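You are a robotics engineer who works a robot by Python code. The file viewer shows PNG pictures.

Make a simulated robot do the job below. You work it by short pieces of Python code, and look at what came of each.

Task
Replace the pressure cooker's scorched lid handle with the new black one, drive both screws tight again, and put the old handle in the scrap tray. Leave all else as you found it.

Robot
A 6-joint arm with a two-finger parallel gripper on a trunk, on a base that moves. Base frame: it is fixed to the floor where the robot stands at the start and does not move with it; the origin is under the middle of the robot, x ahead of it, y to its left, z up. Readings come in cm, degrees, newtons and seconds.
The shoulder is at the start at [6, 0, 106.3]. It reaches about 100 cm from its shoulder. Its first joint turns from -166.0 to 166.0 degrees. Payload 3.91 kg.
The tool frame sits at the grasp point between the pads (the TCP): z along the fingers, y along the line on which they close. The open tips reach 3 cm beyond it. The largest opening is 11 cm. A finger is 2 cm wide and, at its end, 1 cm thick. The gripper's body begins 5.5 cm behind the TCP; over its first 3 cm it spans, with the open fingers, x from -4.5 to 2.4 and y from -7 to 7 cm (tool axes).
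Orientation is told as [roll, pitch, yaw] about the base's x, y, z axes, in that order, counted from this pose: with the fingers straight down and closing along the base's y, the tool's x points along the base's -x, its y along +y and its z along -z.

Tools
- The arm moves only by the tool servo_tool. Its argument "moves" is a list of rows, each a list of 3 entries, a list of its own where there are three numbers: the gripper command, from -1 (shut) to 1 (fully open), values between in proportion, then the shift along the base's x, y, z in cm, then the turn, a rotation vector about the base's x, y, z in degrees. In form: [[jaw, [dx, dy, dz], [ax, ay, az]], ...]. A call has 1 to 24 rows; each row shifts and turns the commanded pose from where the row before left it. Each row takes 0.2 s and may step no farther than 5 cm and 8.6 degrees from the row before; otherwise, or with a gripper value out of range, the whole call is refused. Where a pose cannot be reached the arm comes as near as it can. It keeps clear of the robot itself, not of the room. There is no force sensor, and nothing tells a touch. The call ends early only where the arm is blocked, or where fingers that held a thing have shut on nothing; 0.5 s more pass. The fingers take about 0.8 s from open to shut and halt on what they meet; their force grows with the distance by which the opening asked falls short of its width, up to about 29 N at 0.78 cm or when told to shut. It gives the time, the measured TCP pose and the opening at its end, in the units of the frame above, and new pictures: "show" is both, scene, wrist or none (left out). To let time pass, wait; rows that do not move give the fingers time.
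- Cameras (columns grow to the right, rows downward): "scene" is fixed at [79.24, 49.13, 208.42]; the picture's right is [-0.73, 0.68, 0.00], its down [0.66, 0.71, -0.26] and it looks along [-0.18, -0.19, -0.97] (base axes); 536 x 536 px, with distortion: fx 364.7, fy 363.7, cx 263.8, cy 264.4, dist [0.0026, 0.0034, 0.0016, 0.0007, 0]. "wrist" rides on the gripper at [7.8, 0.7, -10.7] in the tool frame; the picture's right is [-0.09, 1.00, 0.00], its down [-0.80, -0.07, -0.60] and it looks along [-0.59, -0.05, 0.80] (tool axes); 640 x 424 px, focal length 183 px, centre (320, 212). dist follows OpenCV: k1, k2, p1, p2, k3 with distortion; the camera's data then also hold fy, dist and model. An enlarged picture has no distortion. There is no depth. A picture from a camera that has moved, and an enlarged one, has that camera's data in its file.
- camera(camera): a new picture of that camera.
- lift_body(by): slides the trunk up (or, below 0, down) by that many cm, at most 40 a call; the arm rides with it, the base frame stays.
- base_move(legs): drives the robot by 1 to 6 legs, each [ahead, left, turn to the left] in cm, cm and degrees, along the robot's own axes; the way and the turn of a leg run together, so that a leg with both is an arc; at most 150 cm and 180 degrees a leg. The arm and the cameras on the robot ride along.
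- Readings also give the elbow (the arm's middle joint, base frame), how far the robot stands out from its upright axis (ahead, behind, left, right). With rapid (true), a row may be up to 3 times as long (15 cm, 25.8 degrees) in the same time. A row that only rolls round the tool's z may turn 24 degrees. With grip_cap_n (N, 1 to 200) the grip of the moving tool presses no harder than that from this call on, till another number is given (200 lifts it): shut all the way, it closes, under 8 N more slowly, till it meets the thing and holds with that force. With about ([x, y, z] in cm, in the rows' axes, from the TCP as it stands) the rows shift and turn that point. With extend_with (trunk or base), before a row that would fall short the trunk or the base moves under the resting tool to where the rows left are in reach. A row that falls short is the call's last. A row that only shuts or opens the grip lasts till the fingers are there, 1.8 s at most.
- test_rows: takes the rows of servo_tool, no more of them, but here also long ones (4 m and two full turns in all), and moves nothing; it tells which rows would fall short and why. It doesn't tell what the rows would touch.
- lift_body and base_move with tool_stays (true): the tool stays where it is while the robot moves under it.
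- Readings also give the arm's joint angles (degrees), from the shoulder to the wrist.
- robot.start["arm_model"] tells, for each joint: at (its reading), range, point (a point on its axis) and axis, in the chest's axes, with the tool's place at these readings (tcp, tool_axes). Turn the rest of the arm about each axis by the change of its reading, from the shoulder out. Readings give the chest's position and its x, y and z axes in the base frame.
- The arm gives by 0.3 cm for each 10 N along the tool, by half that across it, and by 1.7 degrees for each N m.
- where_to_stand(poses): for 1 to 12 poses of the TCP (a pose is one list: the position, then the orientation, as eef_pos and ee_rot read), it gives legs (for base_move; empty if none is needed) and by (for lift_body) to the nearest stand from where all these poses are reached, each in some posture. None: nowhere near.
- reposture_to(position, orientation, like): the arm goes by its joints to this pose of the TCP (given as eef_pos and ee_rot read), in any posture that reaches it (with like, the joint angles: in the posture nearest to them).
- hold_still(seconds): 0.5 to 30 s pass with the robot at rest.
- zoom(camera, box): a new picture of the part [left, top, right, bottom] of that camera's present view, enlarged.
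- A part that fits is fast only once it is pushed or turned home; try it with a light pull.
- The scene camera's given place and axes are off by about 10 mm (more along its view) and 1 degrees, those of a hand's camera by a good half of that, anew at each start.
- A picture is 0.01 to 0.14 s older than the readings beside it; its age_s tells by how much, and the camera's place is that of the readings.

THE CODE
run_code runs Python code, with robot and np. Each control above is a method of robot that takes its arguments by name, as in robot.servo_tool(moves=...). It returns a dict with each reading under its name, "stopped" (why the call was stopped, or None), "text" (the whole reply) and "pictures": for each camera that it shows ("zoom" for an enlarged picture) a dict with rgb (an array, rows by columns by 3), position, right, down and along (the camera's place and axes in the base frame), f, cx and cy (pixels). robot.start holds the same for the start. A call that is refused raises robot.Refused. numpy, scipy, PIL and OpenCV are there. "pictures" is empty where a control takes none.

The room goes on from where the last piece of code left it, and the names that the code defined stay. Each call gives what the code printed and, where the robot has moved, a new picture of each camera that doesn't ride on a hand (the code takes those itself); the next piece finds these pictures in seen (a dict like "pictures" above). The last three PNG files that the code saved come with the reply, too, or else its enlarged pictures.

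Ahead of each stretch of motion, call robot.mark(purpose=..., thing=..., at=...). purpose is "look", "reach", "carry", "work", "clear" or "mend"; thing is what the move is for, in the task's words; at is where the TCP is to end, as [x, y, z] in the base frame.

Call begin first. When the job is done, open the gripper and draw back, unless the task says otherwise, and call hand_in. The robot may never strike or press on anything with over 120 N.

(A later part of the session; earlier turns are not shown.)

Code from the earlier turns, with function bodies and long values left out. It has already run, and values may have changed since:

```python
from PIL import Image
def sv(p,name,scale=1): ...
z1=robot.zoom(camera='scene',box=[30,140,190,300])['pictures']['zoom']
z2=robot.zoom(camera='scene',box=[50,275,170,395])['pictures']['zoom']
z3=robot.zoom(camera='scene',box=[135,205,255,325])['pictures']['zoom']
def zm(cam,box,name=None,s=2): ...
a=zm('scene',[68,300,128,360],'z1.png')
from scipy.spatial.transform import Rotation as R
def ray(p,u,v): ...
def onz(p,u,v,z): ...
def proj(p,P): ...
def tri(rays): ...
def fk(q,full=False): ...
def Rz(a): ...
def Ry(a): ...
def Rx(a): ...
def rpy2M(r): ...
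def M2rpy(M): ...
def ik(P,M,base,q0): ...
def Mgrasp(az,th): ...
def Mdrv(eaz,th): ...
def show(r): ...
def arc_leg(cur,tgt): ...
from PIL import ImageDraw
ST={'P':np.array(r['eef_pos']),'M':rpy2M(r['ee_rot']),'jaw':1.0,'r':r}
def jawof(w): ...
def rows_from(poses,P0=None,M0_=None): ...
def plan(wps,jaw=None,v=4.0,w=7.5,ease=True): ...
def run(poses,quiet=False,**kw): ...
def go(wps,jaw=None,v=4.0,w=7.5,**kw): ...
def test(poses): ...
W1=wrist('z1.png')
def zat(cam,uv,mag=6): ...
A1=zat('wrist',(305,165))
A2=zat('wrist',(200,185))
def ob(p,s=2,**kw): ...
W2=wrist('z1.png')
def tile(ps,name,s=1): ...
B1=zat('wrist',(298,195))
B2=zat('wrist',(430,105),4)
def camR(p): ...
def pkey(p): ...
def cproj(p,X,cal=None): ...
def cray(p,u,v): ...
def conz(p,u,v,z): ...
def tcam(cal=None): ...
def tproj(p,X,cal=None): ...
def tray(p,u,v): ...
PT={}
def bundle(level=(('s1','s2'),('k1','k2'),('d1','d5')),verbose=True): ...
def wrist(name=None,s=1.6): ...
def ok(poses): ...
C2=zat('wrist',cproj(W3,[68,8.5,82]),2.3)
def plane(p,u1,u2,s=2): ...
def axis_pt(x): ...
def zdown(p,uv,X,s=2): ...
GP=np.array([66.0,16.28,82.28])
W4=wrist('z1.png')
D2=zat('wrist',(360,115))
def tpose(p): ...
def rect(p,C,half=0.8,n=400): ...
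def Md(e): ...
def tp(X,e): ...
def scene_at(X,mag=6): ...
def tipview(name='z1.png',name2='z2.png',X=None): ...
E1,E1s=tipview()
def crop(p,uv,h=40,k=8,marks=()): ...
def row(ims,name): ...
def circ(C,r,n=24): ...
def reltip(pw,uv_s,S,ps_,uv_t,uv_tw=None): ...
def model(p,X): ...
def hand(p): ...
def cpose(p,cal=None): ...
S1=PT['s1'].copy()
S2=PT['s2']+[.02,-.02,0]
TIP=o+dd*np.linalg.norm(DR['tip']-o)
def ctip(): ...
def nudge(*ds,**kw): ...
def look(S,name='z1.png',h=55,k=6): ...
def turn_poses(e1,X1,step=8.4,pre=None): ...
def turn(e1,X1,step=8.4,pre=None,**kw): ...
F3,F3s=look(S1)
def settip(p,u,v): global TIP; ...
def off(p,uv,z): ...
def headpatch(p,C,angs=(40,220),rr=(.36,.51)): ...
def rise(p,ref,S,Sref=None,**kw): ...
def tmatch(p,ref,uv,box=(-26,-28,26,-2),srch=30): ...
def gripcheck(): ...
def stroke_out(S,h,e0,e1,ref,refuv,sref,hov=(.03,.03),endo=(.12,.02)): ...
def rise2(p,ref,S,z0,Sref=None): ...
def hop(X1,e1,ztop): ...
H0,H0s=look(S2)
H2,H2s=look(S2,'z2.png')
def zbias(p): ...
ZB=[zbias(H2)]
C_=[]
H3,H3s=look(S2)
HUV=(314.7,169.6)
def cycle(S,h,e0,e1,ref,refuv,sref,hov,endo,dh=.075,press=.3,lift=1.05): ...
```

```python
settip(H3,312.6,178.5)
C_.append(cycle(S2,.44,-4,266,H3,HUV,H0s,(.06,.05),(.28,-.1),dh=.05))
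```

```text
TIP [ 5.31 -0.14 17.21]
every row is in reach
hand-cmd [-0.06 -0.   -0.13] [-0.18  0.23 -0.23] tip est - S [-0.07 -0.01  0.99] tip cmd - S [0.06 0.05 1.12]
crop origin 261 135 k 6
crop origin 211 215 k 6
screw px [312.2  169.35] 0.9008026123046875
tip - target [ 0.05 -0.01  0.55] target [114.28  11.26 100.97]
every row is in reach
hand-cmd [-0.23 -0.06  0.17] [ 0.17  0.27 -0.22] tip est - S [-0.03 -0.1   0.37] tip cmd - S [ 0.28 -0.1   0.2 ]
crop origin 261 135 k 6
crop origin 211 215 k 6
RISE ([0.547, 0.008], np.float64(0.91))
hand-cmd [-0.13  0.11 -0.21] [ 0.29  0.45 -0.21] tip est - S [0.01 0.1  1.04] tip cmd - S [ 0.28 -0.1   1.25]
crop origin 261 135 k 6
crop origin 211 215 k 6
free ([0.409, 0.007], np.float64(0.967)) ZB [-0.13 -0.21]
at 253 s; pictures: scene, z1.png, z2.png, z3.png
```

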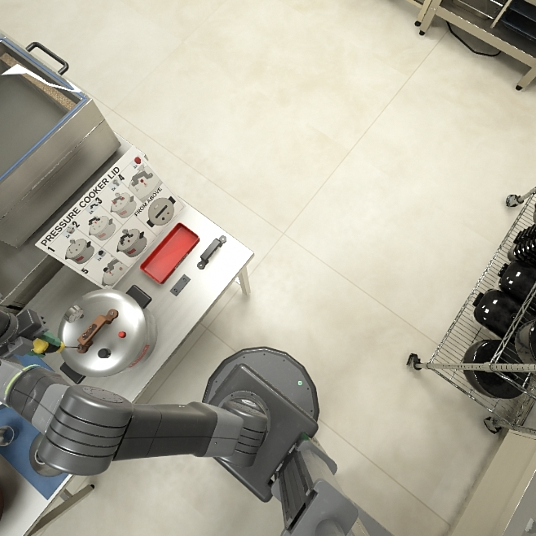

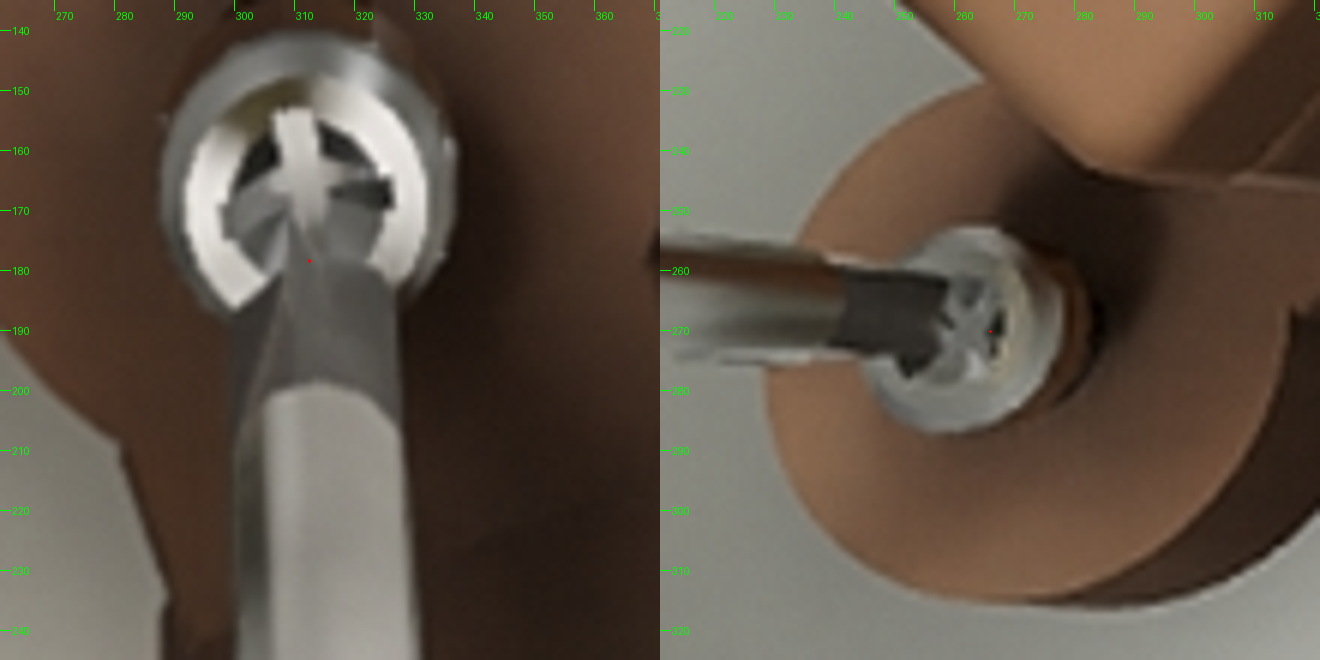

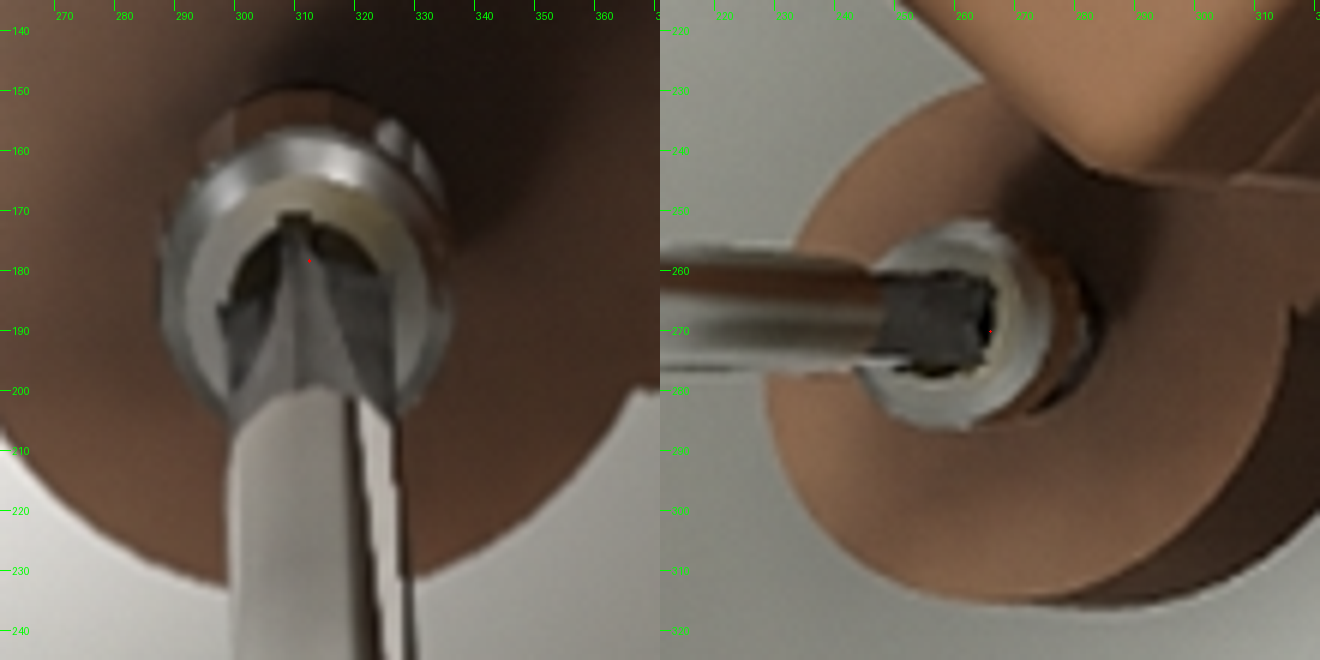

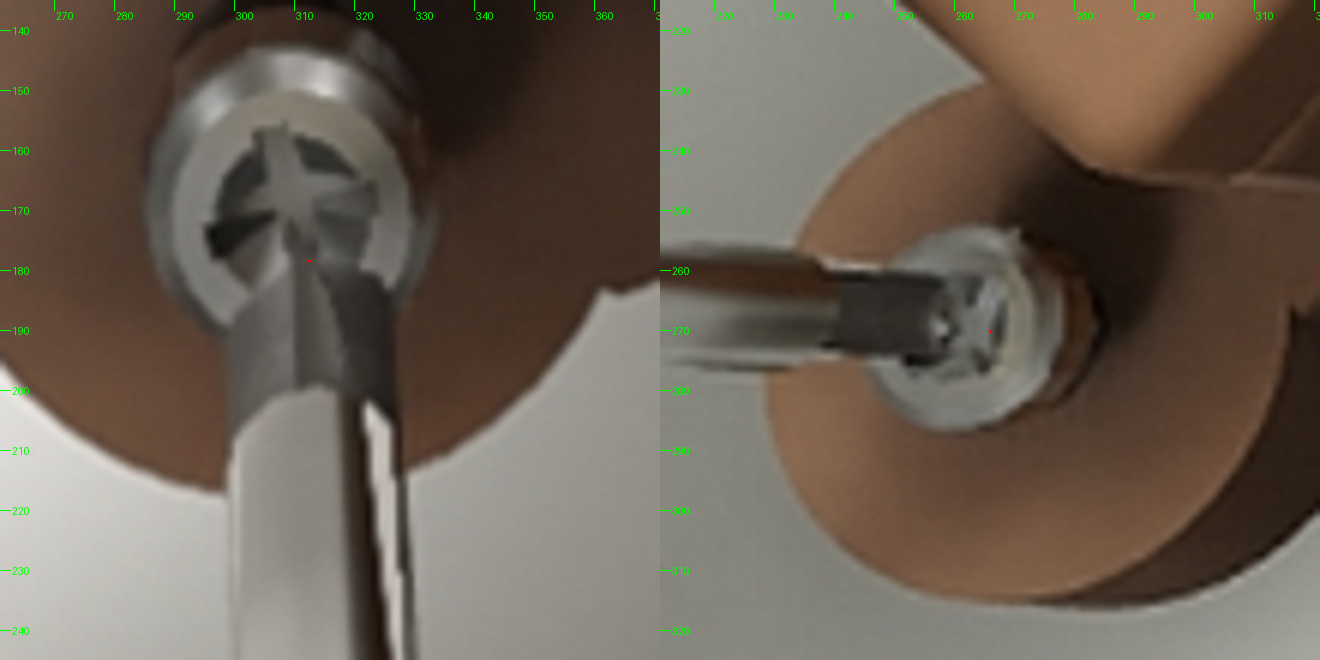

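```python
gripcheck()
SL1=scene_at(S1,9);print('screw1',rise2(SL1,E1s,S1,.45))
robot.mark(purpose='carry',thing='screwdriver back to the table',at=[float(x) for x in GP])
ps=plan([tp(S2+[0,0,5.5],228),tp([107,13,107],145),tp([99,15,106],62),([82,14.5,112],Mdrv(15,-42)),([67.5,16.4,91],Mgrasp(9.67,28)),(GP+[0,0,1.1],Mgrasp(9.67,22.4))],w=8.2)
print(np.array([p+m@TIP for p,m,j in ps])[::2])
run(ok(ps))
J1=zat('wrist',(360,115));sv(J1,'z1.png',2);wrist('z2.png')
def herr(p):
    P,M=hand(p);print('hand',P,'hand-cmd',P-ST['P'],R.from_matrix(M@ST['M'].T).as_rotvec(degrees=True));return P,M
P,M=herr(J1);print('tip',P+M@TIP,'was',hand(D2)[0],tpose(D2)[0],PT['tip'],cproj(J1,PT['k1'])*2,cproj(J1,PT['k2'])*2)
```

```text
collar, butt shift px [(array([ -1.2, -11.2]), 0.9), (array([ -0.45, -14.95]), 0.98)]
screw1 ([0.445, 0.034], np.float64(0.973))
[[114.67  11.16 102.2 ]
 [114.61  11.17 104.25]
 [114.44  11.24 105.86]
 [113.98  11.38 106.3 ]
 [112.8   11.66 106.59]
 [111.15  12.04 106.8 ]
 [109.29  12.46 106.94]
 [107.5   12.88 107.  ]
 [105.99  13.29 106.98]
 [104.6   13.78 106.88]
 [103.2   14.28 106.7 ]
 [101.64  14.71 106.45]
 [ 99.78  14.97 106.13]
 [ 99.54  16.55 105.66]
 [ 99.79  18.34 104.9 ]
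 [ 99.35  19.26 104.07]
 [ 98.29  19.3  103.31]
 [ 96.55  18.62 102.5 ]
 [ 92.54  18.88  98.85]
 [ 88.16  19.42  93.64]
 [ 85.06  19.54  88.04]
 [ 83.8   19.47  82.84]]
every row is in reach
t 258.3 pos [102.25, 14.64, 124.51] dp [-0.33  0.04 -0.09] dr [-0.08 -0.39 -0.19] w 3.27 q [-12.5, 9.9, 0.0, 91.2, -6.1, 62.4, 21.6] chest 112.16
t 263.3 pos [65.94, 16.36, 83.27] dp [-0.06  0.08 -0.11] dr [ 0.37  0.36 -0.55] w 3.27 q [51.5, 84.2, 0.0, 46.1, 37.1, 107.3, 30.3] chest 112.01
hand [65.89 16.42 83.24] hand-cmd [-0.11  0.14 -0.14] [ 0.37  0.38 -0.53]
tip [83.57 19.41 81.49] was [65.96 16.23 82.2 ] [65.95 16.27 82.23] [83.5  19.25 80.44] [1124.73  490.27] [1003.32  220.4 ]
at 263 s; pictures: scene, z1.png, z2.png
```

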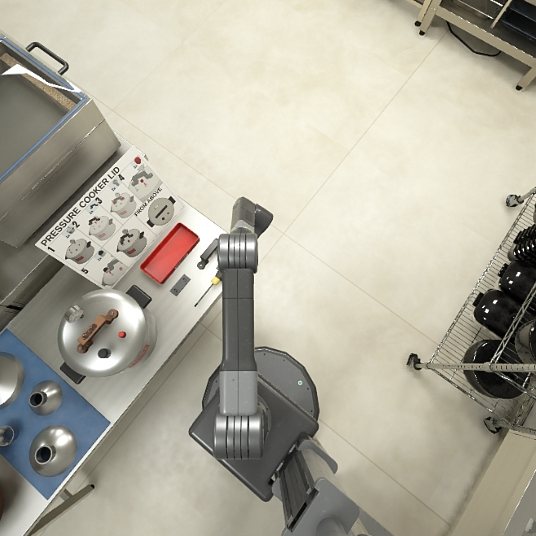

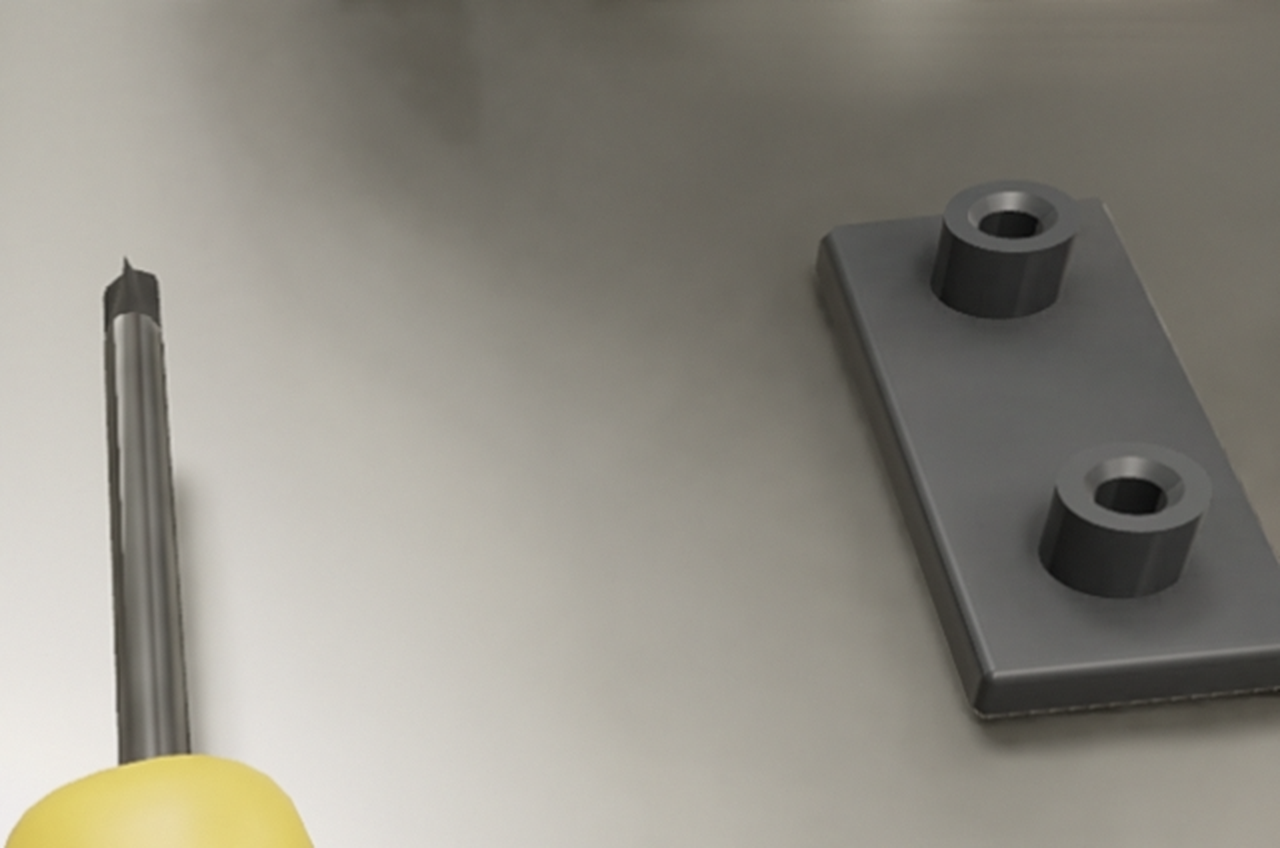

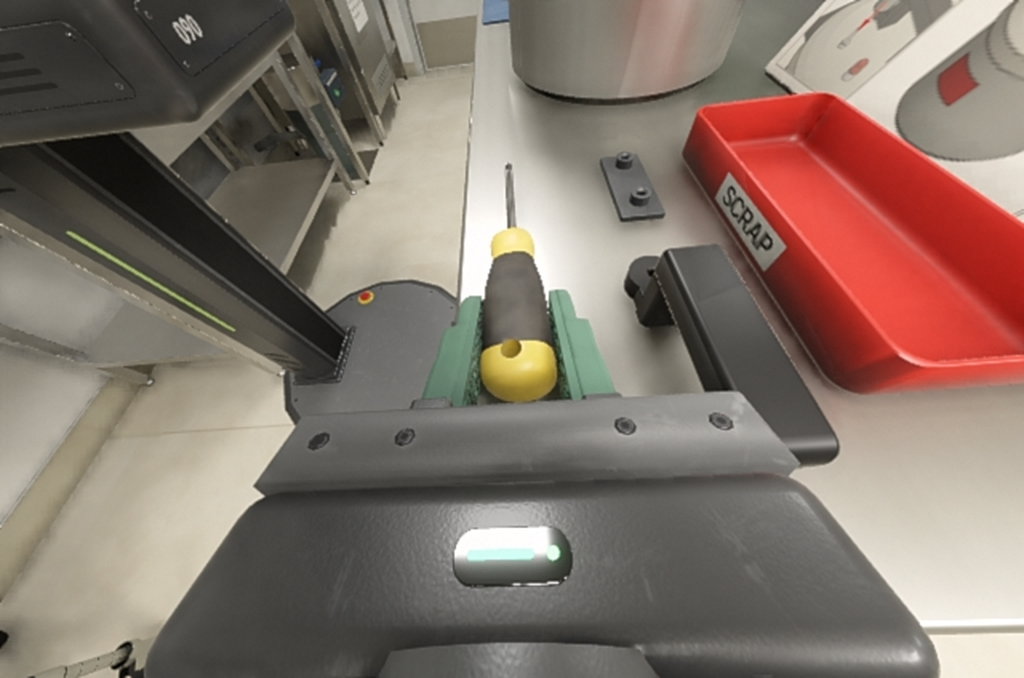

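```python
P_=ST['P'].copy();M_=ST['M']
run([(P_+[0,-.05,-.6],M_,-1),(P_+[0,-.1,-.95],M_,-1),(P_+[0,-.1,-1.1],M_,-1)])
herr(zat('wrist',(360,115)))
robot.mark(purpose='clear',thing='screwdriver',at=[64,16,92])
run([(ST['P'],M_,jawof(w_)) for w_ in (3.0,3.4,4.4)])
J2=zat('wrist',cproj(W4,[69,16.4,81.6]),2.2);sv(J2,'z1.png',2);herr(J2)
print(cproj(J2,PT['hang'])*2,cproj(J2,PT['tip'])*2)
```

```text
t 264.9 pos [66.01, 16.19, 82.3] dp [0.01 0.01 0.02] dr [ 0.04  0.21 -0.49] w 3.27 q [51.4, 85.6, 0.0, 44.9, 37.3, 107.3, 30.0] chest 112.01
hand [66.03 16.25 82.24] hand-cmd [ 0.03  0.07 -0.04] [ 0.02  0.11 -0.48]
t 266.0 pos [65.97, 16.24, 82.32] dp [-0.03  0.06  0.04] dr [ 0.19  0.03 -0.61] w 4.38 q [51.5, 85.6, 0.0, 44.8, 37.3, 107.4, 30.1] chest 112.01
hand [65.9  16.31 82.22] hand-cmd [-0.1   0.13 -0.06] [ 0.23  0.05 -0.52]
[609.04 582.51] [603.51  56.27]
at 266 s; pictures: scene, z1.png
```

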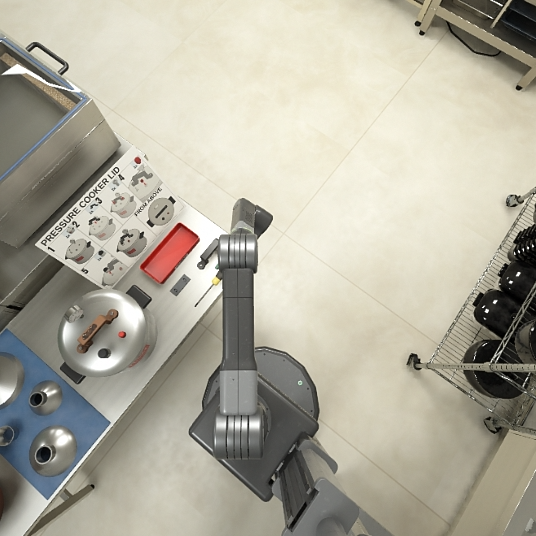

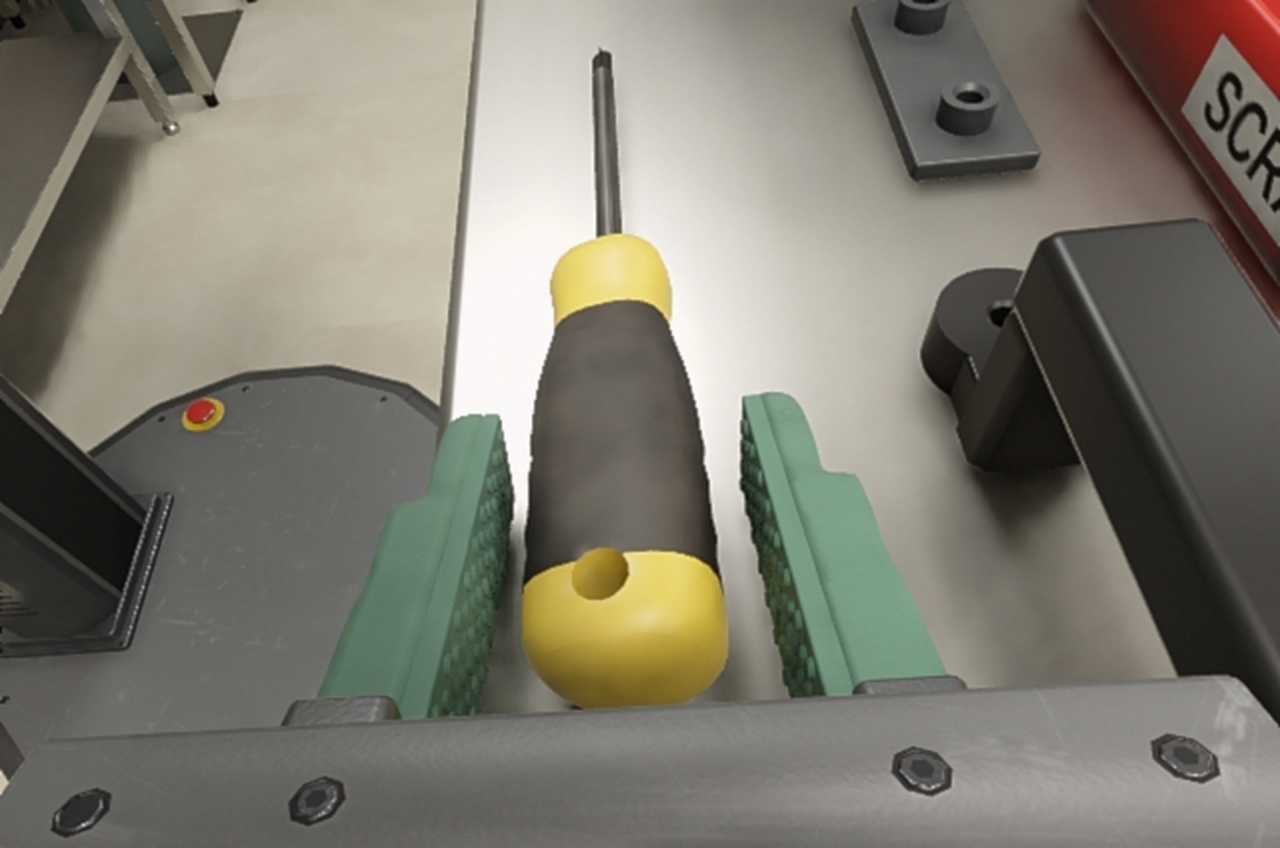

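```python
U=(S2-S1);U[2]=0;LH=np.linalg.norm(U);U/=LH;V=np.array([-U[1],U[0],0]);CC=(S1+S2)/2;AZ=np.degrees(np.arctan2(U[1],U[0]))
def uv_(X): return np.array([(X-CC)@U,(X-CC)@V,X[2]])
print(LH,AZ,CC)
for uv in ((800,345),(905,512),(402,832),(288,703)): print('bar',uv_(conz(A1,uv[0]/2,uv[1]/2,103.75)))
print('foot top',tri([cray(A1,866/2,255/2),cray(a,330/2,853/2)]),tri([cray(B2,706/2,576/2),cray(a,793/2,328/2),cray(F3,521/2,304/2)]))
print('foot bottom',tri([cray(B2,661/2,576/2),cray(F3,520/2,254/2)]))
print('leg base',uv_(conz(B2,752/2,516/2,100.15)),uv_(conz(B2,859/2,616/2,100.15)))
for p,q in ((W1,A1),(W2,B1)): p['cam']='wrist';p['P']=q['P'];p['M']=q['M']
X,rs=tri([cray(a,143/2,290/2),cray(W2,905/1.6,185/1.6)]);print('gauge',uv_(X),rs)
X,rs=tri([cray(z2,906/2,212/2),cray(W2,558/1.6,283/1.6),cray(A2,1106/2,428/2),cray(E1,1,1)][:3]);print('side grip',X,uv_(X),rs)
print('k',uv_(PT['k1']),uv_(PT['k2']))
for uv in ((395,157),(570,280),(228,695),(47,560)): print('tray rim',conz(z3,uv[0]/2,uv[1]/2,83.8))
print(tri([cray(z3,568/2,282/2),cray(C2,958/2,476/2)]))
print('sheet bottom',conz(z1|{'cam':'scene'},1040/2,450/2,80),conz(z1|{'cam':'scene'},560/2,985/2,80))
print('sheet top',tri([cray(z1|{'cam':'scene'},35/2,698/2),cray(W2,1012/1.6,485/1.6)]))
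```

```text
12.587471536260608 9.79313457870298 [108.19  10.2  100.53]
bar [  4.68   1.55 103.75]
bar [  4.55  -1.03 103.75]
bar [ -4.09  -1.11 103.75]
bar [ -4.02   1.37 103.75]
foot top (array([113.28,  12.12, 100.12]), [0.004, 0.004]) (array([103.41,   9.38,  97.73]), [0.25, 0.122, 0.162])
foot bottom (array([103.49,   9.33,  96.48]), [0.213, 0.213])
leg base [ -4.56   1.09 100.15] [ -4.59  -1.01 100.15]
gauge [  0.1   -6.23 103.39] [0.059, 0.059]
side grip [91.61 11.11 93.38] [-16.18   3.72  93.38] [0.125, 0.183, 0.138]
k [-27.77   4.01  81.18] [-23.01   4.02  81.19]
tray rim [68.06 -7.4  83.8 ]
tray rim [66.19  1.47 83.8 ]
tray rim [86.93  5.63 83.8 ]
tray rim [88.83 -3.44 83.8 ]
(array([66.27,  1.35, 83.29]), [0.061, 0.061])
sheet bottom [ 62.01 -12.39  80.  ] [100.47  -5.72  80.  ]
sheet top (array([105.42, -20.38, 105.99]), [0.101, 0.101])
at 266 s; pictures: none, as the robot has not moved
```

```python
def Mv(e): return Mdrv(e,0)
E190=AZ+180
robot.mark(purpose='reach',thing='first screw',at=[101.95,9.1,103.4])
wps=[([66.2,16.3,88],Mgrasp(9.67,26)),([76,15,103],Mdrv(45,-25)),([93,11,110],Mv(125)),(np.r_[S1[:2],107],Mv(E190-8)),(np.r_[S1[:2],105.0],Mv(E190))]
ps=plan(wps,w=8.2)
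n=len(ps);ps=[(p,m,jawof(np.interp(i,[0,5,n-6],[4.4,4.4,2.2]))) for i,(p,m,j) in enumerate(ps)]
print(np.array([p for p,m,j in ps])[-8:])
run(ok(ps))
FT=np.array([0,0,2.7])
def flook(name='z1.png',mag=6,marks=()):
    p=zat('wrist',(322,186),mag);herr(p)
    im=Image.fromarray(p['rgb']).resize((1280,848),Image.LANCZOS);d=ImageDraw.Draw(im)
    for X in marks:
        x,y=cproj(p,X)*2;d.ellipse([x-2,y-2,x+2,y+2],fill='red');print('mark',round(x,1),round(y,1))
    im.save(name);return p
K1=flook(marks=[S1+[0,0,.45]])
```

```text
[[ 95.67  10.43 109.83]
 [ 97.44  10.06 109.55]
 [ 99.11   9.71 109.13]
 [100.53   9.42 108.59]
 [101.54   9.22 107.92]
 [101.98   9.13 107.13]
 [101.98   9.13 105.86]
 [101.98   9.13 105.  ]]
every row is in reach
t 270.0 pos [85.72, 12.83, 107.91] dp [ 0.04  0.01 -0.41] dr [ 0.06 -0.01 -0.4 ] w 3.31 q [13.7, 34.4, 0.0, 84.8, 4.0, 72.0, -5.3] chest 112.08
t 273.1 pos [101.98, 9.27, 104.64] dp [-0.    0.14 -0.36] dr [ 0.63 -0.09  0.01] w 2.22 q [-7.3, 36.5, 0.0, 87.4, 0.3, 56.6, -83.1] chest 112.15
hand [101.95   9.33 104.67] hand-cmd [-0.03  0.2  -0.33] [ 0.65 -0.04  0.  ]
mark 616.3 467.9
at 273 s; pictures: scene, z1.png
```

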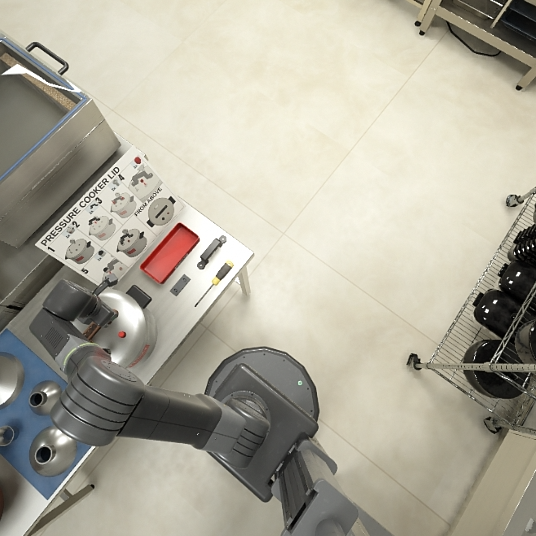

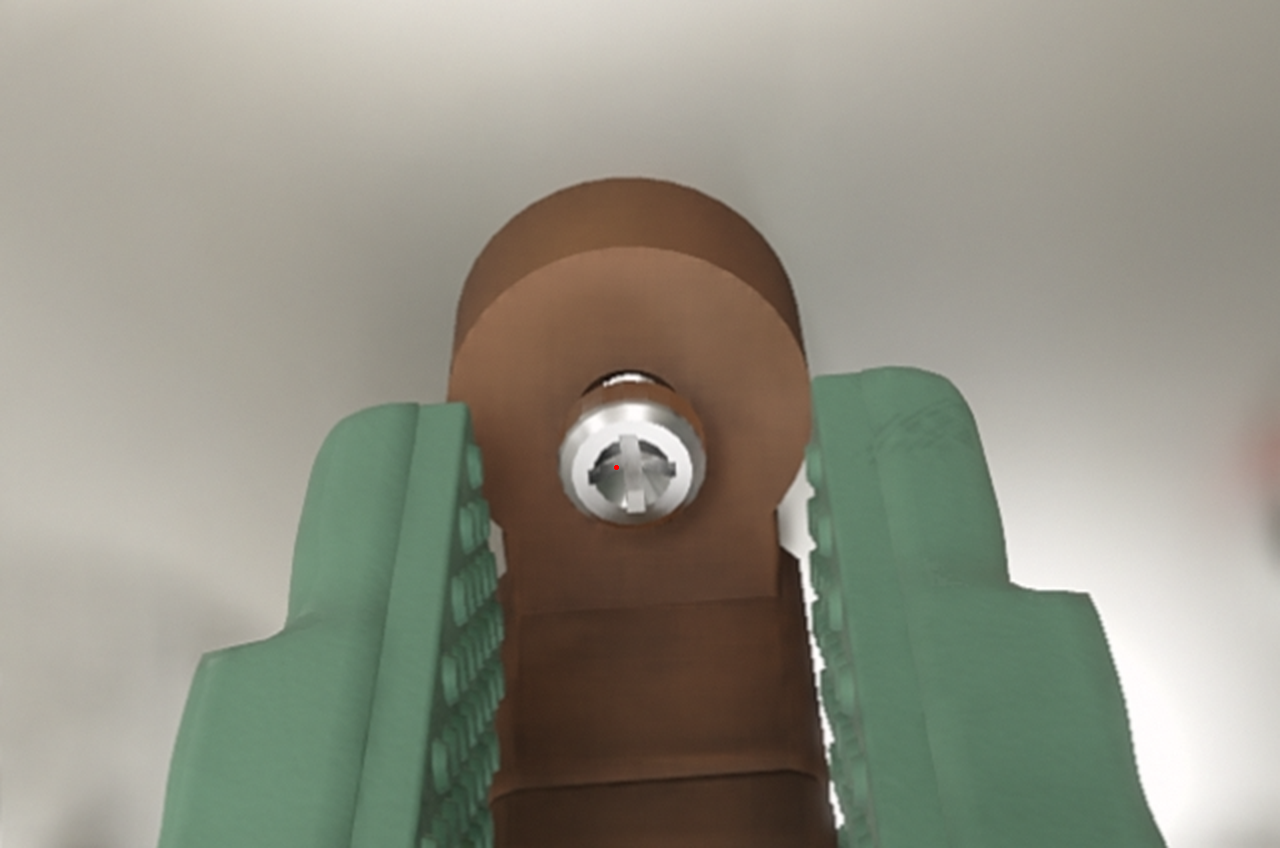

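```python
def foff(p,uv,z,pt=(0,0,3),s=2):
    P,M=hand(p);X=conz(p,uv[0]/s,uv[1]/s,z);d=P+M@np.array(pt,float)-X;print('pt - target',d,'target',X);return d
print('finger mid px',tproj(K1,[1,0,3])*2,'seen',(np.array([467,403])+[812,377])/2)
d=foff(K1,(633,474),S1[2]+.44)
dz=-d[2]-.56
nudge([-d[0],-d[1],dz*.4],[0,0,dz*.4],[0,0,dz*.2])
K2=flook()
print(tproj(K2,[0,0,2.44])*2)
```

```text
finger mid px [639.71 386.81] seen [639.5 390. ]
pt - target [-0.08  0.11  0.69] target [102.03   9.25 100.98]
t 274.1 pos [102.08, 8.98, 103.47] dp [ 0.02 -0.04 -0.28] dr [ 0.63 -0.1  -0.09] w 2.22 q [-7.3, 37.8, 0.0, 87.8, 0.3, 54.9, -82.9] chest 112.15
hand [102.07   9.11 103.48] hand-cmd [ 0.01  0.1  -0.26] [ 0.6  -0.06 -0.17]
[651.63 557.09]
at 274 s; pictures: scene, z1.png
```

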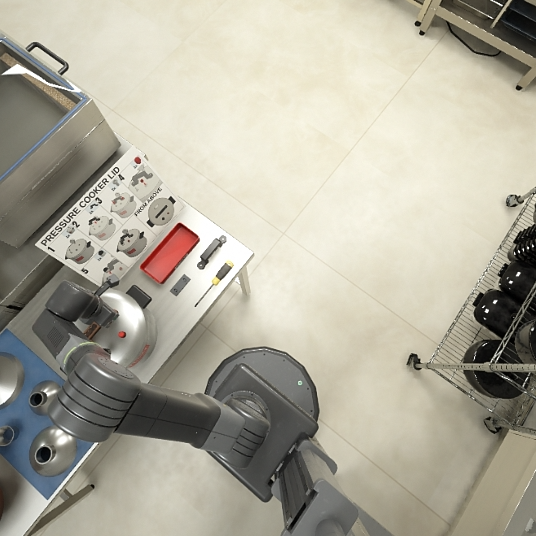

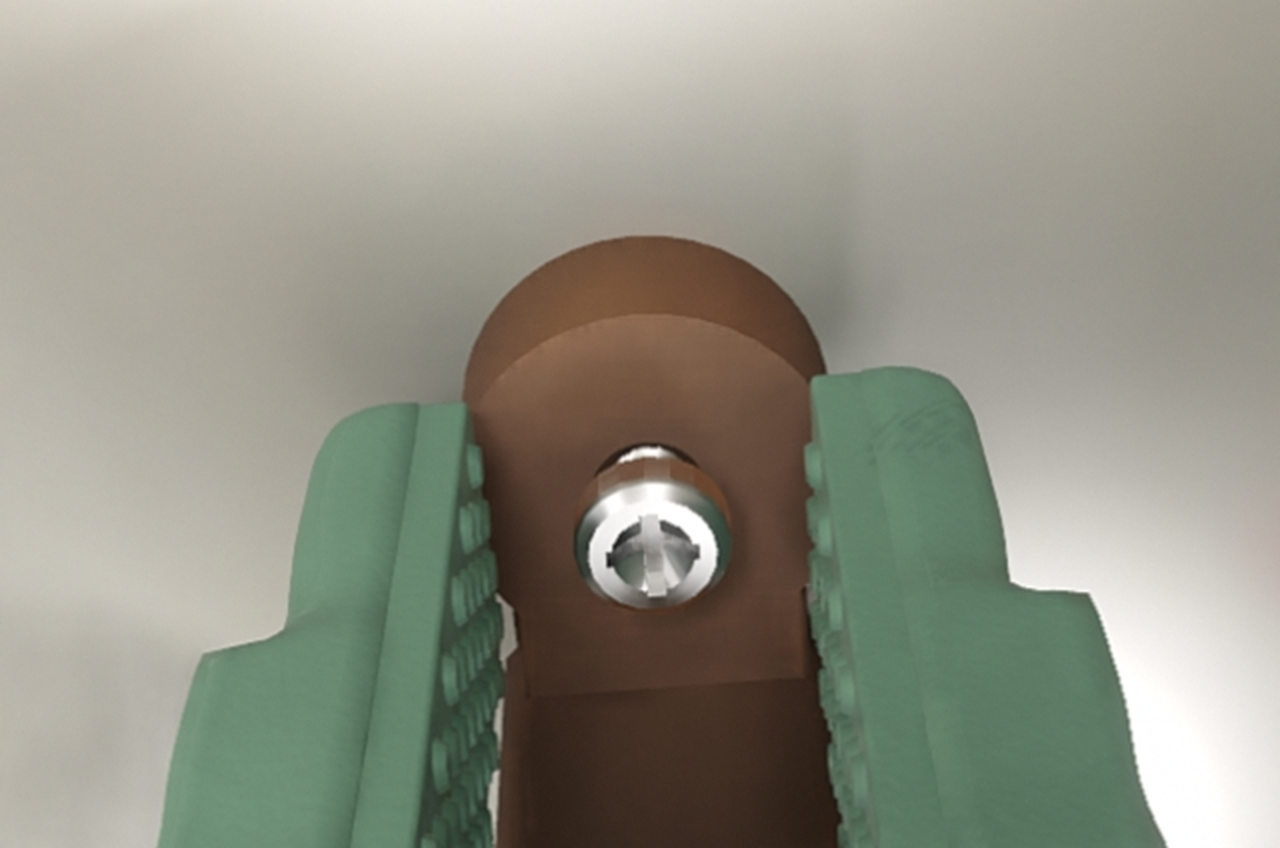

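```python
run([(ST['P'],ST['M'],-1.0)],grip_cap_n=12)
K3=flook('z1.png')
PICK1=(ST['P'].copy(),hand(K3)[0])
robot.mark(purpose='carry',thing='first screw to the screw stand',at=[80.1,9.4,84.4])
nudge([0,0,.3],[0,0,.5],[0,0,.8])
K4=flook('z2.png')
```

```text
t 275.2 pos [102.07, 9.01, 103.51] dp [ 0.01 -0.01 -0.24] dr [ 0.54 -0.21 -0.09] w 1.01 q [-7.3, 37.7, 0.0, 87.9, 0.5, 54.8, -83.1] chest 112.15
hand [101.94   9.19 103.57] hand-cmd [-0.12  0.17 -0.18] [ 0.5  -0.18 -0.09]
t 276.3 pos [102.01, 9.11, 105.04] dp [-0.05  0.09 -0.31] dr [ 0.54 -0.21 -0.09] w 1.01 q [-7.2, 36.2, 0.0, 87.1, 0.5, 57.1, -83.2] chest 112.15
hand [101.97   9.14 105.12] hand-cmd [-0.09  0.12 -0.23] [ 0.49 -0.27 -0.1 ]
at 276 s; pictures: scene, z1.png, z2.png
```

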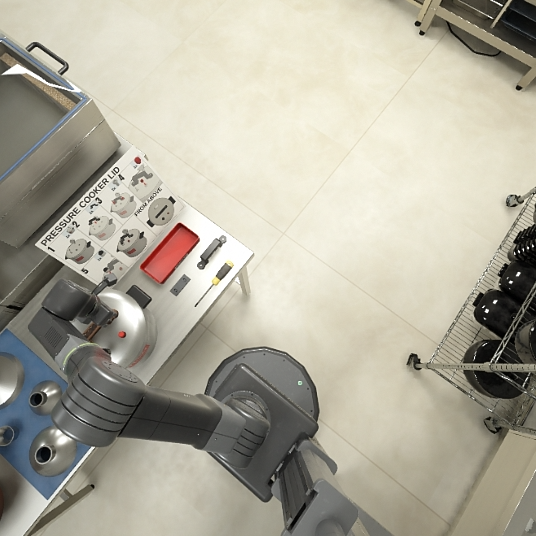

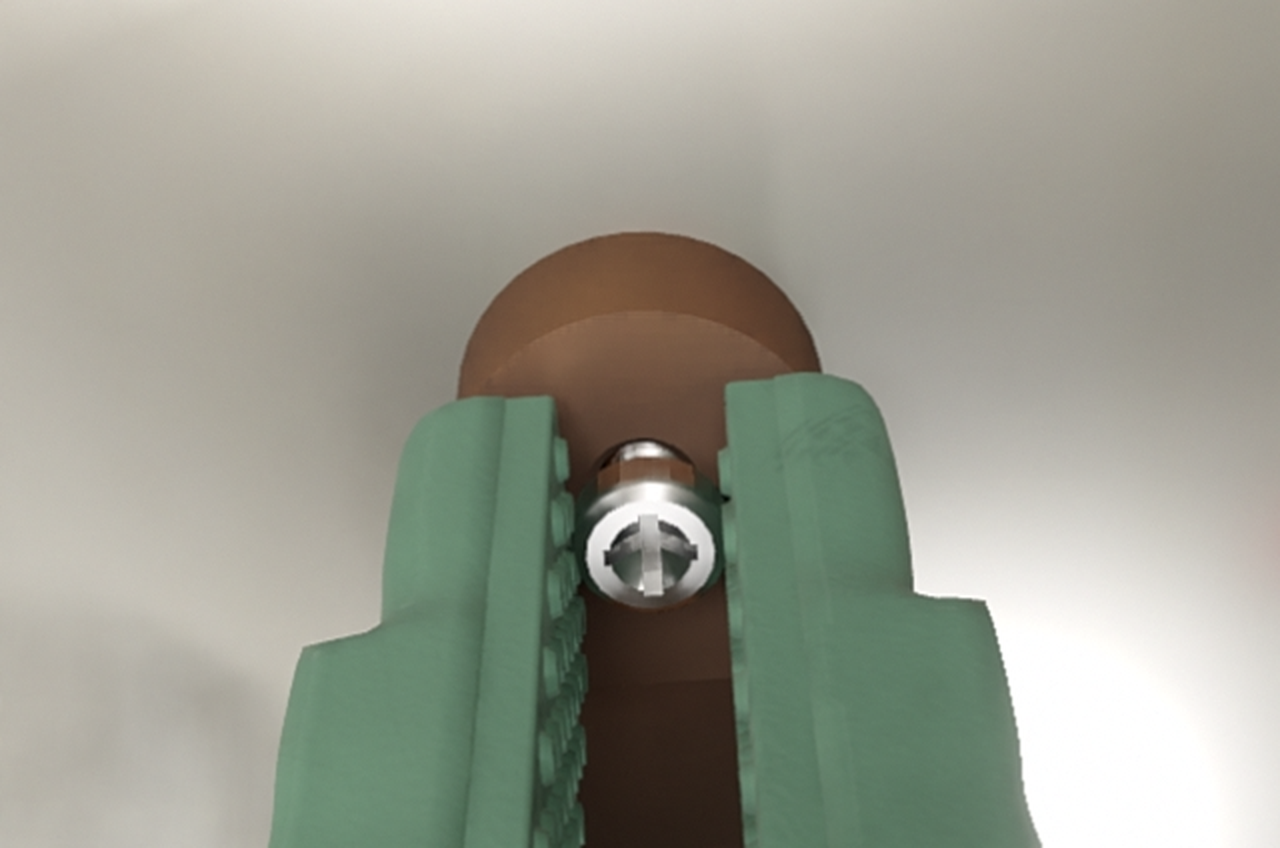

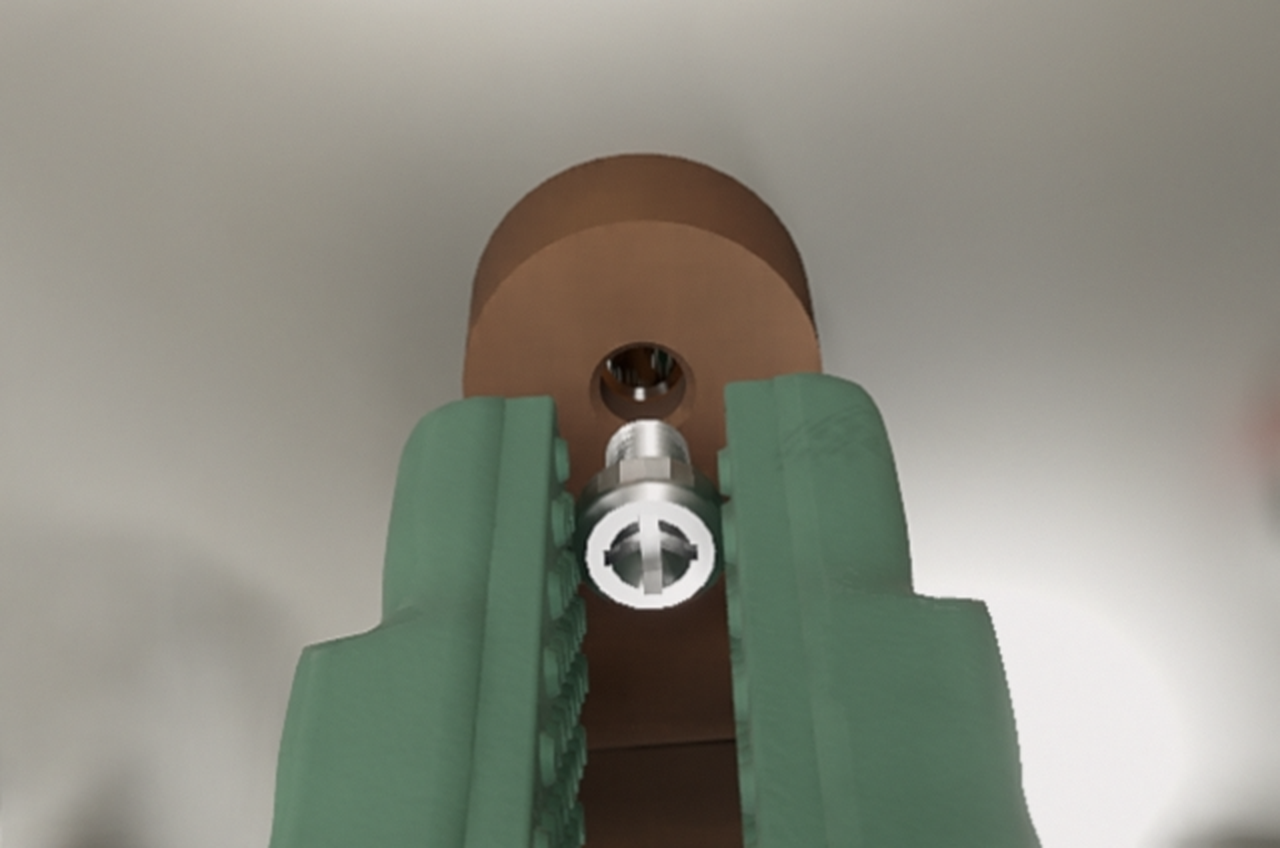

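```python
def tonz(p,uv,z,s=2):
    o,dd=tray(p,uv[0]/s,uv[1]/s);return o+dd*(z-o[2])/dd[2]
HD=tonz(K4,(651,554),2.47);print(HD)
for L in (.8,1.0,1.2): print(L,tproj(K4,HD+[.25,0,.38+L-.05])*2)
print('hole',conz(K4,642/2,386/2,100.12),'head',conz(K3,651/2,554/2,100.98))
KS1=PT['k1'].copy();KS2=PT['k2'].copy()
go([([97,9.2,106.5],Mv(E190)),([86,9.4,104],Mv(E190)),(np.r_[KS1[:2],92],Mv(E190)),(KS1+[0,0,4.7],Mv(E190))])
K5=flook(marks=[KS1])
```

```text
[ 0.01 -0.    2.47]
0.8 [646.91 441.1 ]
1.0 [646.69 427.68]
1.2 [646.48 414.53]
hole [102.03   9.13 100.12] head [102.01   9.21 100.98]
t 279.0 pos [80.2, 9.49, 85.76] dp [ 0.06  0.07 -0.12] dr [ 0.56 -0.31 -0.09] w 1.01 q [18.4, 58.1, 0.0, 87.9, 0.3, 34.5, -108.8] chest 112.02
hand [80.07  9.57 85.77] hand-cmd [-0.07  0.15 -0.11] [ 0.52 -0.28 -0.05]
mark 623.2 411.1
at 279 s; pictures: scene, z1.png
```

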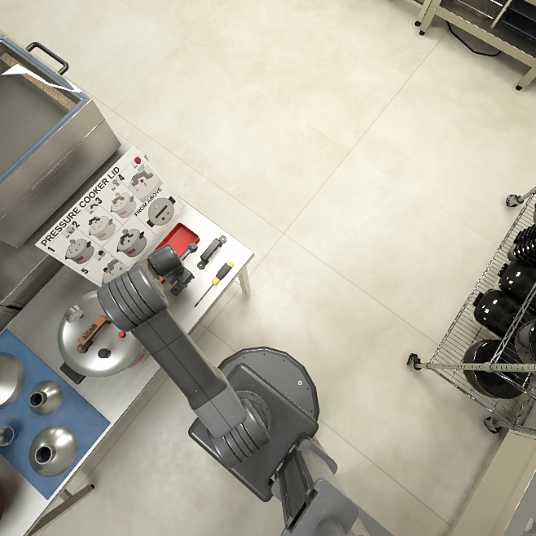

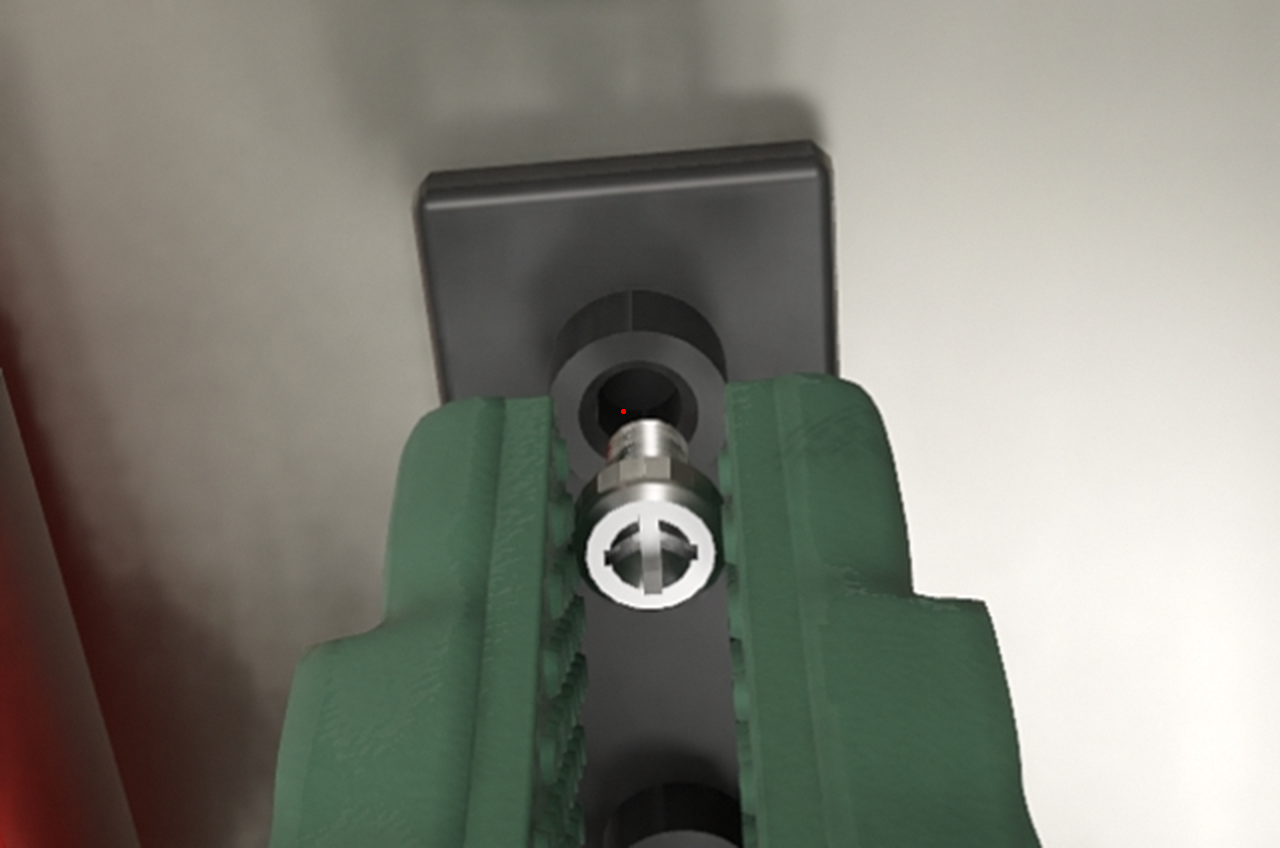

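```python
def circfit(p,pts,z,s=2):
    X=np.array([conz(p,u/s,v/s,z) for u,v in pts]);A=np.c_[2*X[:,:2],np.ones(len(X))]
    c=np.linalg.lstsq(A,(X[:,:2]**2).sum(1),rcond=None)[0];C=np.r_[c[:2],z];print('circle',C,'r',np.sqrt(c[2]+c[0]**2+c[1]**2).round(3),'px',cproj(p,C)*s);return cproj(p,C)*s
uv=circfit(K5,[(579,413),(698,410),(636,361),(597,378),(680,374),(596,449)],KS1[2])
STIP=HD+[0.03,0,1.42]
d=foff(K5,(638.5,412),KS1[2],pt=STIP)
nudge([-d[0],-d[1],-d[2]+.25],[0,0,-.3],[0,0,-.25],[0,0,-.15])
K6=flook(marks=[KS1])
```

```text
circle [80.15  9.54 81.18] r 0.449 px [639.24 414.15]
pt - target [-0.08  0.06  0.7 ] target [80.13  9.54 81.18]
t 280.1 pos [80.14, 9.33, 84.42] dp [-0.08 -0.03 -0.32] dr [ 0.56 -0.31 -0.09] w 1.01 q [18.2, 59.6, 0.0, 87.7, 0.3, 33.2, -108.7] chest 112.02
hand [80.12  9.43 84.46] hand-cmd [-0.1   0.07 -0.27] [ 0.56 -0.29 -0.13]
mark 644.0 494.3
at 280 s; pictures: scene, z1.png
```

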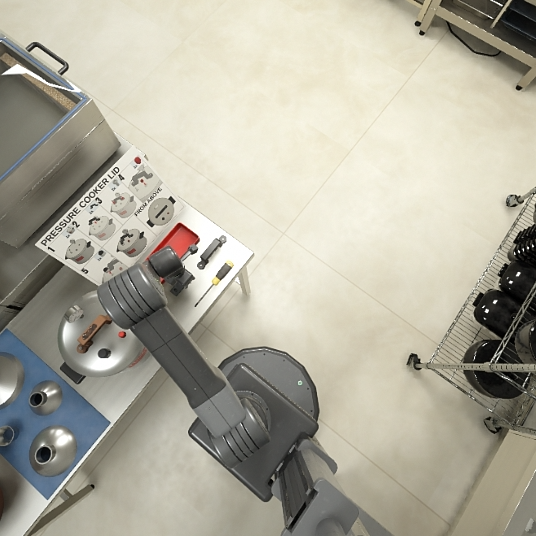

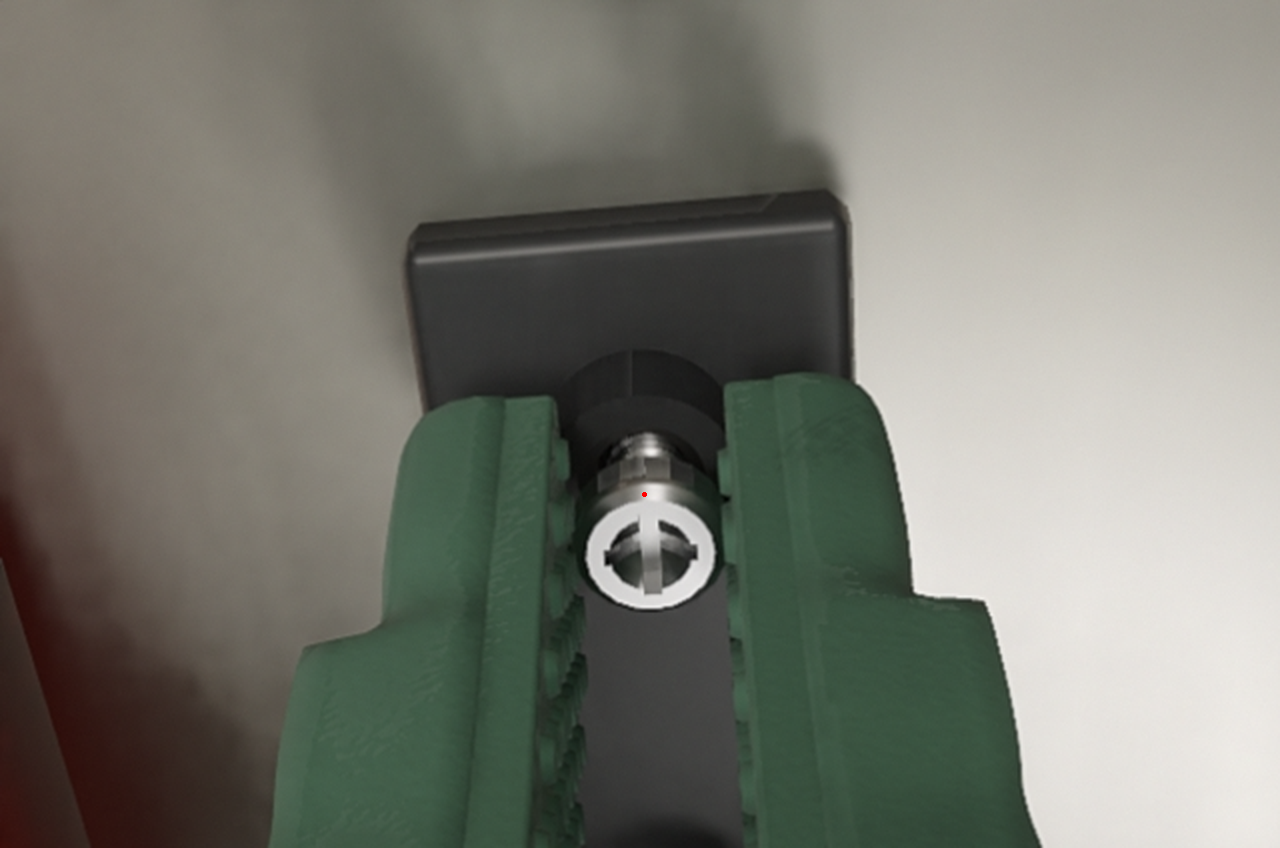

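```python
robot.mark(purpose='clear',thing='first screw',at=[80.2,9.4,92])
PUT1=ST['P'].copy()
run([(ST['P'],ST['M'],jawof(2.2))])
K7=flook()
```

```text
t 280.9 pos [80.22, 9.4, 84.48] dp [ 0.    0.04 -0.26] dr [ 0.53 -0.11 -0.09] w 2.19 q [18.2, 59.7, 0.0, 87.9, 0.1, 32.8, -108.4] chest 112.02
hand [80.26  9.47 84.45] hand-cmd [ 0.04  0.11 -0.29] [ 0.48 -0.07 -0.05]
at 281 s; pictures: scene, z1.png
```

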